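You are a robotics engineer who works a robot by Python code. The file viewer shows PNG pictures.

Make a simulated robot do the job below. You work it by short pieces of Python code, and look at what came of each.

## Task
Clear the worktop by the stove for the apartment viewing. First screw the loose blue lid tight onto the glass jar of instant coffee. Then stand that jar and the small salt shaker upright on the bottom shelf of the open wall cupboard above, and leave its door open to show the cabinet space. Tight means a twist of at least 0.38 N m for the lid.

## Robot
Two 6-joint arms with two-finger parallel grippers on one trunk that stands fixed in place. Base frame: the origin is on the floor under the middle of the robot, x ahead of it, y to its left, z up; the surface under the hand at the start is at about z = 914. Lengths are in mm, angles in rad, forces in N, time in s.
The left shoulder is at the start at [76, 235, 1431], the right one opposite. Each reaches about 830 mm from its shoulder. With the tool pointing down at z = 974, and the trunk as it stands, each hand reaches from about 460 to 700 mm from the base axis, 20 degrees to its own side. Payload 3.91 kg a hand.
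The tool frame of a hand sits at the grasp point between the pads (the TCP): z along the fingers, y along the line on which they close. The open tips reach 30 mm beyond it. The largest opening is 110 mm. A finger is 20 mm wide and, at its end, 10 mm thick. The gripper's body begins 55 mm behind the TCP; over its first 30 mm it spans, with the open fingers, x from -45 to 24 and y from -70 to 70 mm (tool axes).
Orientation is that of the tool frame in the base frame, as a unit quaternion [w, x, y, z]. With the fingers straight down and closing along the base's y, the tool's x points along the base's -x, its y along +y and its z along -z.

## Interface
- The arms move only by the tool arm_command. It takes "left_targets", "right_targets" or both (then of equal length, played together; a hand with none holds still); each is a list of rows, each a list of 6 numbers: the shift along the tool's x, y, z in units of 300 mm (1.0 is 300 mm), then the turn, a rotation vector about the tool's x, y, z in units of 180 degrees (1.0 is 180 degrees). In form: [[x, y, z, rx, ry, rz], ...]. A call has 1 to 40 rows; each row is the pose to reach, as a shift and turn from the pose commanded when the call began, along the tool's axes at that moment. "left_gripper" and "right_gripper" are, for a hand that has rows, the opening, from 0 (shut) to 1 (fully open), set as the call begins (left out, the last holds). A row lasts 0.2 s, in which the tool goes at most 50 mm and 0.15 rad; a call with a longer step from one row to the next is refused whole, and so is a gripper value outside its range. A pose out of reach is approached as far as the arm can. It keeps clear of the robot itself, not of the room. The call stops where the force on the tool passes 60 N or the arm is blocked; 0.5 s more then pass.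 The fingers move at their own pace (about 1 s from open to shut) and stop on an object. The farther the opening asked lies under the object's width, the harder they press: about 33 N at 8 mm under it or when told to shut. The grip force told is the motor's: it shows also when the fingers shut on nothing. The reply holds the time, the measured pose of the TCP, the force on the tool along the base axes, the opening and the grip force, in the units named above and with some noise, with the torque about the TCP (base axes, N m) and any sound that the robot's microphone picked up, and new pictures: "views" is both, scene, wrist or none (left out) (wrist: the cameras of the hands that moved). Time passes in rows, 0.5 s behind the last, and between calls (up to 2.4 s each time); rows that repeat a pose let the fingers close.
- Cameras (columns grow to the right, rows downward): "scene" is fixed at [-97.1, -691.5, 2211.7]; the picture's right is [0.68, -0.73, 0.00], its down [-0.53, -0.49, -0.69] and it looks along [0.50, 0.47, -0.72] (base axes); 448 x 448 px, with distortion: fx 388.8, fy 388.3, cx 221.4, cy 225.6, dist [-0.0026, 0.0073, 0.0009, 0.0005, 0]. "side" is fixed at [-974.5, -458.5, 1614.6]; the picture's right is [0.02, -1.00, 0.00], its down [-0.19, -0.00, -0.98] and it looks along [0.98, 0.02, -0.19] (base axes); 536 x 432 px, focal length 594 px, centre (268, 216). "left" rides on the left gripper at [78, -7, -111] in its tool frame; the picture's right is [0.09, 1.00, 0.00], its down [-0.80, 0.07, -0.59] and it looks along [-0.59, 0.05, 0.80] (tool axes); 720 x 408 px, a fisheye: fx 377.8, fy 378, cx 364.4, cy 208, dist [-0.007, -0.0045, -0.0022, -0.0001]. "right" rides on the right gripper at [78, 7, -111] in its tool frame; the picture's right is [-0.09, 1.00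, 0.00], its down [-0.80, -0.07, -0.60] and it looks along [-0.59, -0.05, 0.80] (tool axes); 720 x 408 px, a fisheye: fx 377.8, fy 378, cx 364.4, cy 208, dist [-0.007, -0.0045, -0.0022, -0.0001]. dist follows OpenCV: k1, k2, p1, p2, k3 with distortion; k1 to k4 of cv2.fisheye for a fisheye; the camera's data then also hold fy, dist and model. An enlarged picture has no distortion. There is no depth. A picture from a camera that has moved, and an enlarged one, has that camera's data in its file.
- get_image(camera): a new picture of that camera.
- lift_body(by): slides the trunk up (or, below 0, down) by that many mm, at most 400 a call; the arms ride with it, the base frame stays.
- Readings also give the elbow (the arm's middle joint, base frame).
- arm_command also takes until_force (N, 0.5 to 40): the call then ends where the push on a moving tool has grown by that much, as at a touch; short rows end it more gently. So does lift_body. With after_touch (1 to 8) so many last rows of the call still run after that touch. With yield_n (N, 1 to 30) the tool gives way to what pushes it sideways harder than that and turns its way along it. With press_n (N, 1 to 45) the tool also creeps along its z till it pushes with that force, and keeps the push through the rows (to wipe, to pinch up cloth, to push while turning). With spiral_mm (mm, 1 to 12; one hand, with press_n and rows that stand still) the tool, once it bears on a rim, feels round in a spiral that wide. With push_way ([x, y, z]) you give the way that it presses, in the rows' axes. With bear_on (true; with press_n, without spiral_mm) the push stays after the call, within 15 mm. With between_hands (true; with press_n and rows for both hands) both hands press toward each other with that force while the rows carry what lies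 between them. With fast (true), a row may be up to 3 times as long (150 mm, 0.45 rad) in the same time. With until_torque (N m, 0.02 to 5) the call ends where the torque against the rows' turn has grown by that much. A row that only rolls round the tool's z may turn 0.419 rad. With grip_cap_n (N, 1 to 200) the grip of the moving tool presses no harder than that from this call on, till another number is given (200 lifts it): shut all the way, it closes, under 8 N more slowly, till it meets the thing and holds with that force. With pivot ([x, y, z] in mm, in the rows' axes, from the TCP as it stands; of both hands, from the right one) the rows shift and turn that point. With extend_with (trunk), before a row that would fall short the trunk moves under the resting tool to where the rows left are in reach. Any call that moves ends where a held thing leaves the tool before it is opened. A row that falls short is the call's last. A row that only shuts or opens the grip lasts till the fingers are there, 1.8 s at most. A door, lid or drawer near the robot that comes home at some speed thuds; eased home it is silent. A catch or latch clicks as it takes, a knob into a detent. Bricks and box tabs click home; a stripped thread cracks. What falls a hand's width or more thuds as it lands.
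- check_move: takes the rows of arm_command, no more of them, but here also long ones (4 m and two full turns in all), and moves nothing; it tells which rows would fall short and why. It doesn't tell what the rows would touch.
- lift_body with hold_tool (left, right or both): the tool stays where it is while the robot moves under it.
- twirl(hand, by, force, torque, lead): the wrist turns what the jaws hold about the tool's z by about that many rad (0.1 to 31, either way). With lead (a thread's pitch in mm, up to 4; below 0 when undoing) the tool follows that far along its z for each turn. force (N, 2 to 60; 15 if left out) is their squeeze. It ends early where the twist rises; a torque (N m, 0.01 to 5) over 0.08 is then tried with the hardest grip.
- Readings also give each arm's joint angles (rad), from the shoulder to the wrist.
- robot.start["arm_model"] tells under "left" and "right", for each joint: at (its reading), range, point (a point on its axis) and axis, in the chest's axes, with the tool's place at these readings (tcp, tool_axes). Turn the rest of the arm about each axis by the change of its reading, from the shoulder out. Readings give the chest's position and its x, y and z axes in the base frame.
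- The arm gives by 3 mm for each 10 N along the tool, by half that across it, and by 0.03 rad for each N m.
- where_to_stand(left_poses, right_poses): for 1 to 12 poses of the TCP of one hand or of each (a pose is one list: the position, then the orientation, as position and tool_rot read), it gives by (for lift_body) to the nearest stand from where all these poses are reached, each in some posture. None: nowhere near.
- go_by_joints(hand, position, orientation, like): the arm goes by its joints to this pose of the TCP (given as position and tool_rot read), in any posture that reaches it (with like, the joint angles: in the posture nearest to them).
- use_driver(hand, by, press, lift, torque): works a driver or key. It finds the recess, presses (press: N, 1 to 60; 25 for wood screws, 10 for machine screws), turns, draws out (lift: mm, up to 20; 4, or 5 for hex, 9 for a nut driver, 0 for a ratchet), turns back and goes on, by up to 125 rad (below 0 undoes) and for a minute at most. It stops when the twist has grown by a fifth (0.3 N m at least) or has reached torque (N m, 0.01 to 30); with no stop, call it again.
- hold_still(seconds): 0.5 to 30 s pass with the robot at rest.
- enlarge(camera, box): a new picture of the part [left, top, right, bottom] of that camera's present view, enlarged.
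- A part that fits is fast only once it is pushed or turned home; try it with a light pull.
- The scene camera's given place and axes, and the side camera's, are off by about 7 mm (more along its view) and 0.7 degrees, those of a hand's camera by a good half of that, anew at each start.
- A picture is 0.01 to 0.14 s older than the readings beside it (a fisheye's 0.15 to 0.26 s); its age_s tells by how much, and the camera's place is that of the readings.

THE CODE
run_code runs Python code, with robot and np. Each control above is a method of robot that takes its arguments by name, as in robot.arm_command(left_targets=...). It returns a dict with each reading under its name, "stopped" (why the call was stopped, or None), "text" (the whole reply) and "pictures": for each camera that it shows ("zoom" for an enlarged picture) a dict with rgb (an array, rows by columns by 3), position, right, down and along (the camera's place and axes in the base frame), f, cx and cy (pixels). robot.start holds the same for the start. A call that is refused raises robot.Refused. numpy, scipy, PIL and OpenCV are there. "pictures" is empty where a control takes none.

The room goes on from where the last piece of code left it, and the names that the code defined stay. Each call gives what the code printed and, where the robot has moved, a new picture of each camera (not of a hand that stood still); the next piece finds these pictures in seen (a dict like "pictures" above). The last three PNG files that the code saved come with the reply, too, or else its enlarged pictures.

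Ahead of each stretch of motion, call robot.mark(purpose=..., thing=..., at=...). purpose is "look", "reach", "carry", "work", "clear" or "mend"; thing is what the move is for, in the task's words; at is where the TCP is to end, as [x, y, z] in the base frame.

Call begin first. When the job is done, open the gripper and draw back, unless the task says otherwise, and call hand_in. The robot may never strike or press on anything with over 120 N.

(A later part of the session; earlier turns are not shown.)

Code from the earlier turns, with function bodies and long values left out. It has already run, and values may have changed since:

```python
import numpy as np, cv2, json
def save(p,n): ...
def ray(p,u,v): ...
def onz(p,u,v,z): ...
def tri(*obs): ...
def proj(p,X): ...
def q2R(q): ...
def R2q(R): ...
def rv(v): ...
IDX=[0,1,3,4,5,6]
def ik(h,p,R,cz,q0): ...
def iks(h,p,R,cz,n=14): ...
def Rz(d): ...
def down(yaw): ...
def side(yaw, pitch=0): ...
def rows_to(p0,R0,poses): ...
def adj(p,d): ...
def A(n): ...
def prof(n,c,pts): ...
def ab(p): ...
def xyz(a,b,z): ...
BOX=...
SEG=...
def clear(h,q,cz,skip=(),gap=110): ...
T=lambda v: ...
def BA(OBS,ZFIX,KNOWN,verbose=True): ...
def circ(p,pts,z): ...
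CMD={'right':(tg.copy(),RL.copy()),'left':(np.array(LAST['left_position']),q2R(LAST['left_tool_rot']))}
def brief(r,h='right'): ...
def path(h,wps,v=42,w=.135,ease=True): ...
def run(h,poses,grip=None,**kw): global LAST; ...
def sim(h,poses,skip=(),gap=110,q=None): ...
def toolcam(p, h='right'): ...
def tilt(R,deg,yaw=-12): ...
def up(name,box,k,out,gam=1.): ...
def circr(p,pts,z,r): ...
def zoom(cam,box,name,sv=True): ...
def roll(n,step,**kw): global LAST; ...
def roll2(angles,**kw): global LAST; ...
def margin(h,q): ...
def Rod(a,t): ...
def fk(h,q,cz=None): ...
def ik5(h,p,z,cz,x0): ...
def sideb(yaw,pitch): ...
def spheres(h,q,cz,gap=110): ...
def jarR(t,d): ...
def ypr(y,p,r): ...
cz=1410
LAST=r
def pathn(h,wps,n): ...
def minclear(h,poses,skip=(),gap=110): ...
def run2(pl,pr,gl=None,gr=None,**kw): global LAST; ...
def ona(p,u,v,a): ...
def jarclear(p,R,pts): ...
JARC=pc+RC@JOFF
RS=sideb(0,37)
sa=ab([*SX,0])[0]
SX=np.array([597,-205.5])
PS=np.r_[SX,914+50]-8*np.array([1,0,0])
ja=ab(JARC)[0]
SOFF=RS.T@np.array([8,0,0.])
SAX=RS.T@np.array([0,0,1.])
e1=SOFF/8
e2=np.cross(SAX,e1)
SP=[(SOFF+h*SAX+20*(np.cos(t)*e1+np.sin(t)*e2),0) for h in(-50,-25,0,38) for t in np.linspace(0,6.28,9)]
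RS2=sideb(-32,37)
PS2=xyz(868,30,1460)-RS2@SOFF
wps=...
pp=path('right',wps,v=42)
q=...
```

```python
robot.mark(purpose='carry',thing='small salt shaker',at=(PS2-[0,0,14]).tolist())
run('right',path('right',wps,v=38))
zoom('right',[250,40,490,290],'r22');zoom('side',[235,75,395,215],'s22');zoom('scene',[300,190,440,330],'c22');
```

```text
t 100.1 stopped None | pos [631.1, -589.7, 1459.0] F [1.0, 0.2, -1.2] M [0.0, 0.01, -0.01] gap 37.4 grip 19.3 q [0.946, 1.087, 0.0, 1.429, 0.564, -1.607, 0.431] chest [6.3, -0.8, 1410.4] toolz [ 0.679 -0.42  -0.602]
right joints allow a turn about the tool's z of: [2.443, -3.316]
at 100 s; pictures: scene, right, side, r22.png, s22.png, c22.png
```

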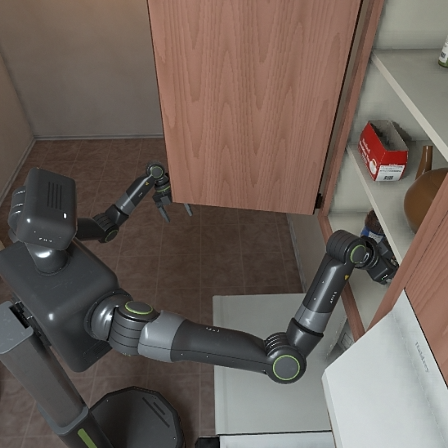

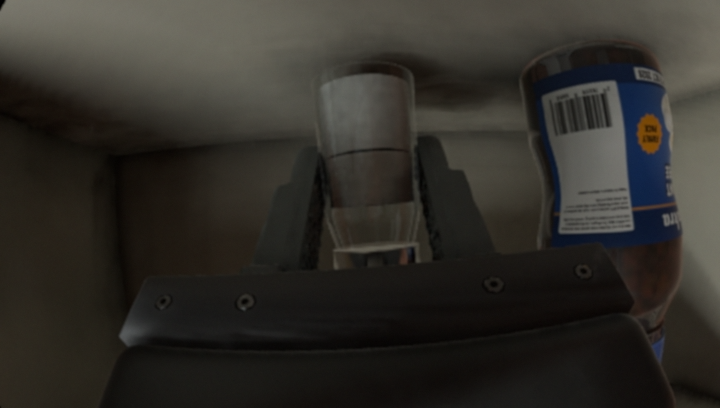

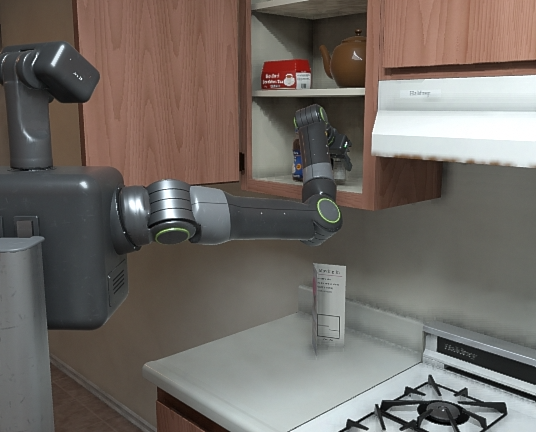

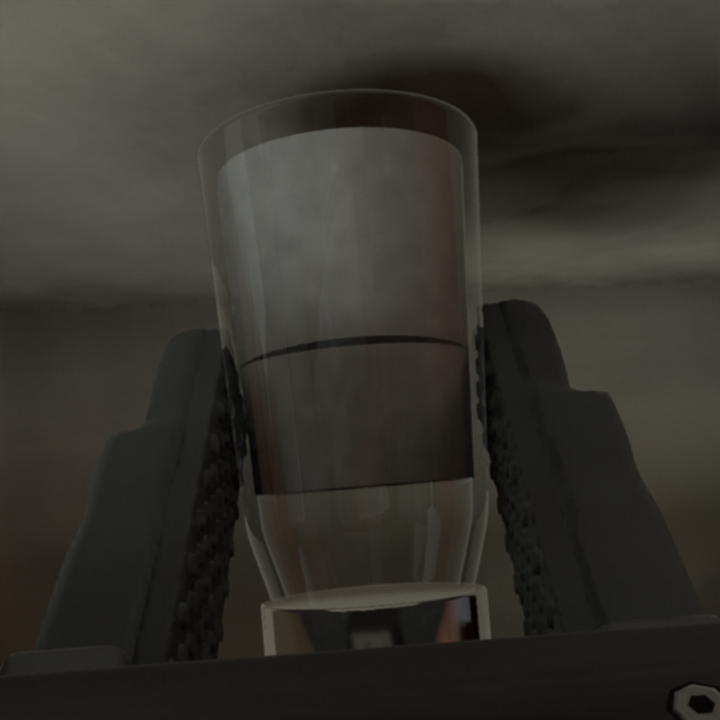

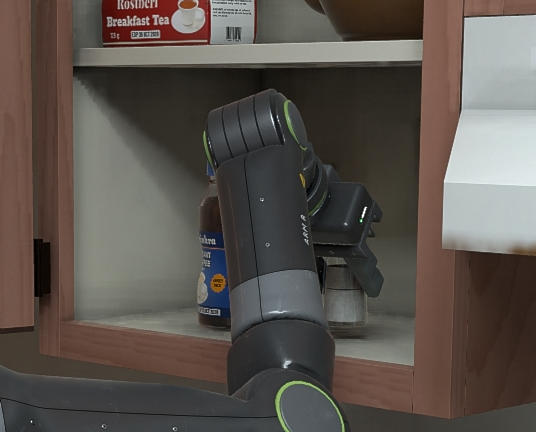

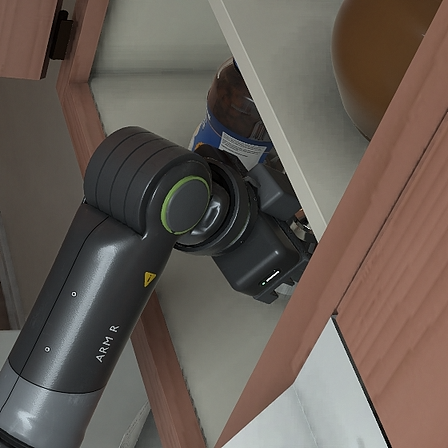

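```python
pc,Rc=CMD['right']
r=run('right',[(pc-[0,0,d],Rc) for d in (5,8.5,11,13,15,17,19,21)],until_force=3)
pc=np.array(r['right_position']);CMD['right']=(pc,q2R(r['right_tool_rot']))
assert r['stopped'] and 1440<pc[2]<1451
wps=[(pc-60*(Rz(-32)@[1,0,0])+[0,0,18],RS2),(xyz(725,20,1468),sideb(-32,32)),(xyz(660,45,1415),sideb(-30,30))]
pp=path('right',wps,v=38);mc=minclear('right',pp,(),70);print(mc)
c=robot.check_move(right_targets=rows_to(*CMD['right'],pp))['text'];print(c);assert 'every row' in c and mc[0]>20
robot.mark(purpose='clear',thing='small salt shaker',at=pp[-1][0].tolist())
r=run('right',[CMD['right']],grip=.63);assert r['right_finger_gap']>60
run('right',pp)
zoom('right',[220,0,600,260],'r23');zoom('side',[235,20,415,215],'s23');zoom('scene',[300,190,440,330],'c23');
```

```text
t 101.9 stopped stopped in row 6 (right hand): the force on the tool changed by as much as was asked; the commanded pose now lies on the row's line, as far along as the tool got | pos [630.8, -587.9, 1445.4] F [-0.3, 0.1, 0.4] M [-0.04, -0.01, 0.0] gap 37.4 grip 20.0 q [0.902, 1.091, 0.0, 1.456, 0.571, -1.59, 0.456] chest [5.8, -0.7, 1410.4] toolz [ 0.679 -0.42  -0.602]
right joints allow a turn about the tool's z of: [2.443, -3.316]
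stopped in row 6 (right hand): the force on the tool changed by as much as was asked; the commanded pose now lies on the row's line, as far along as the tool got
(33, 'cupbot', 'finger')
every row is in reach
t 102.8 stopped None | pos [629.1, -589.2, 1444.6] F [0.3, 0.5, 0.0] M [0.0, -0.03, 0.05] gap 68.7 grip 0.1 q [0.902, 1.093, 0.0, 1.456, 0.572, -1.588, 0.456] chest [6.0, -0.7, 1410.4] toolz [ 0.679 -0.42  -0.602]
right joints allow a turn about the tool's z of: [2.443, -3.316]
t 104.8 stopped None | pos [497.6, -433.3, 1414.8] F [0.0, 0.0, -0.4] M [0.03, 0.0, -0.01] gap 68.7 grip 0.1 q [0.634, 1.183, 0.0, 2.314, 0.642, -1.918, 1.014] chest [5.4, -1.8, 1410.6] toolz [ 0.751 -0.431 -0.5  ]
right joints allow a turn about the tool's z of: [1.92, -4.014]
at 105 s; pictures: scene, right, side, r23.png, s23.png, c23.png
```

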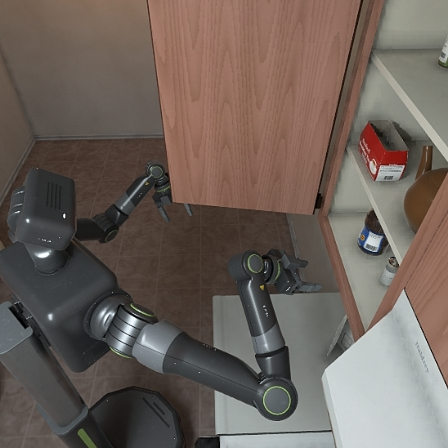

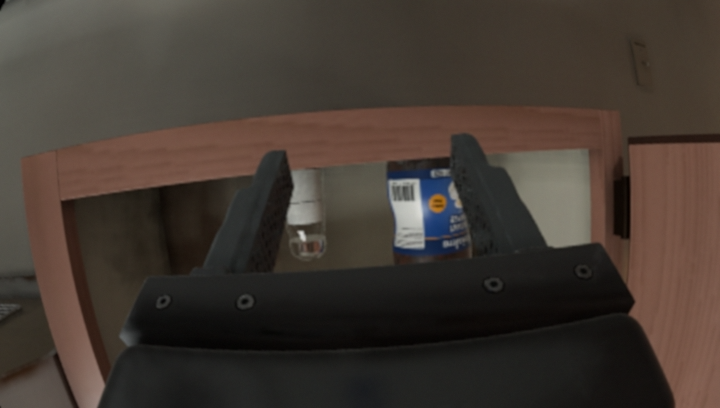

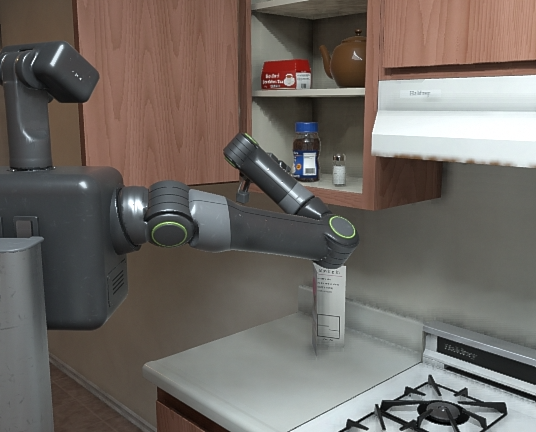

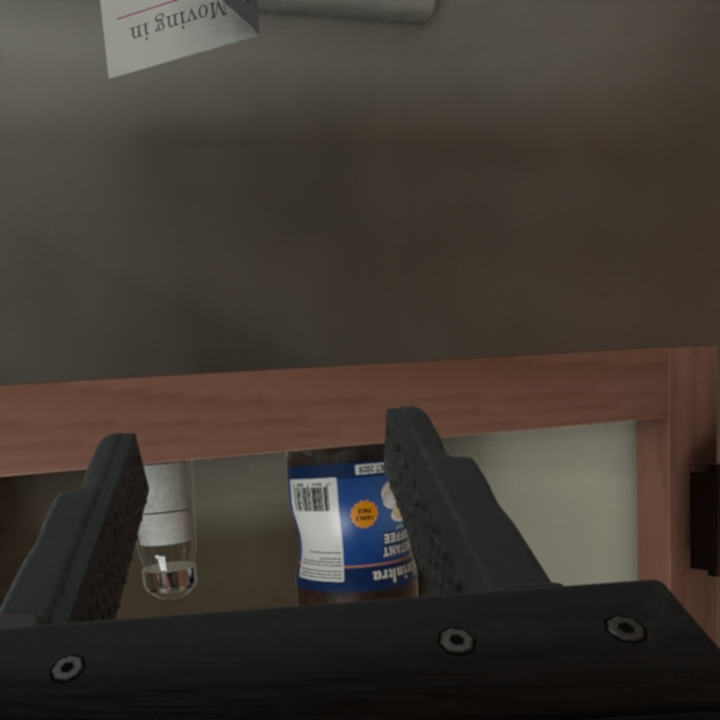

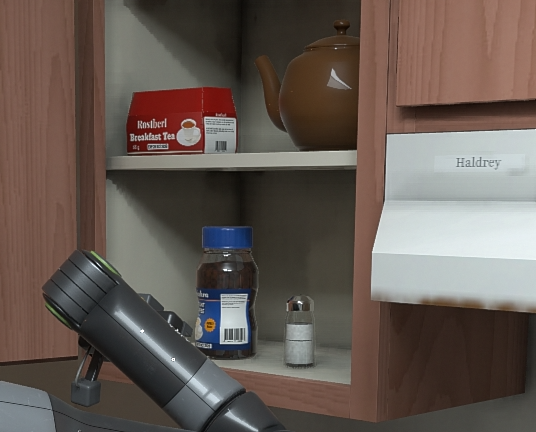

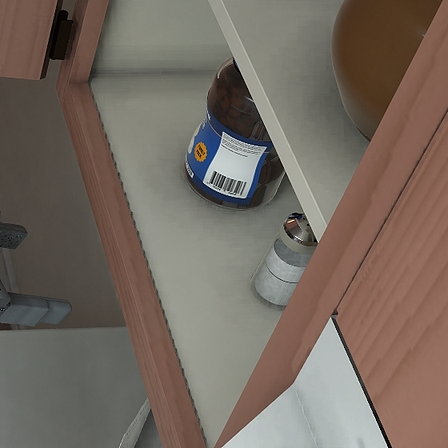

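Request:
hand_in()

```text
Handed in.
```

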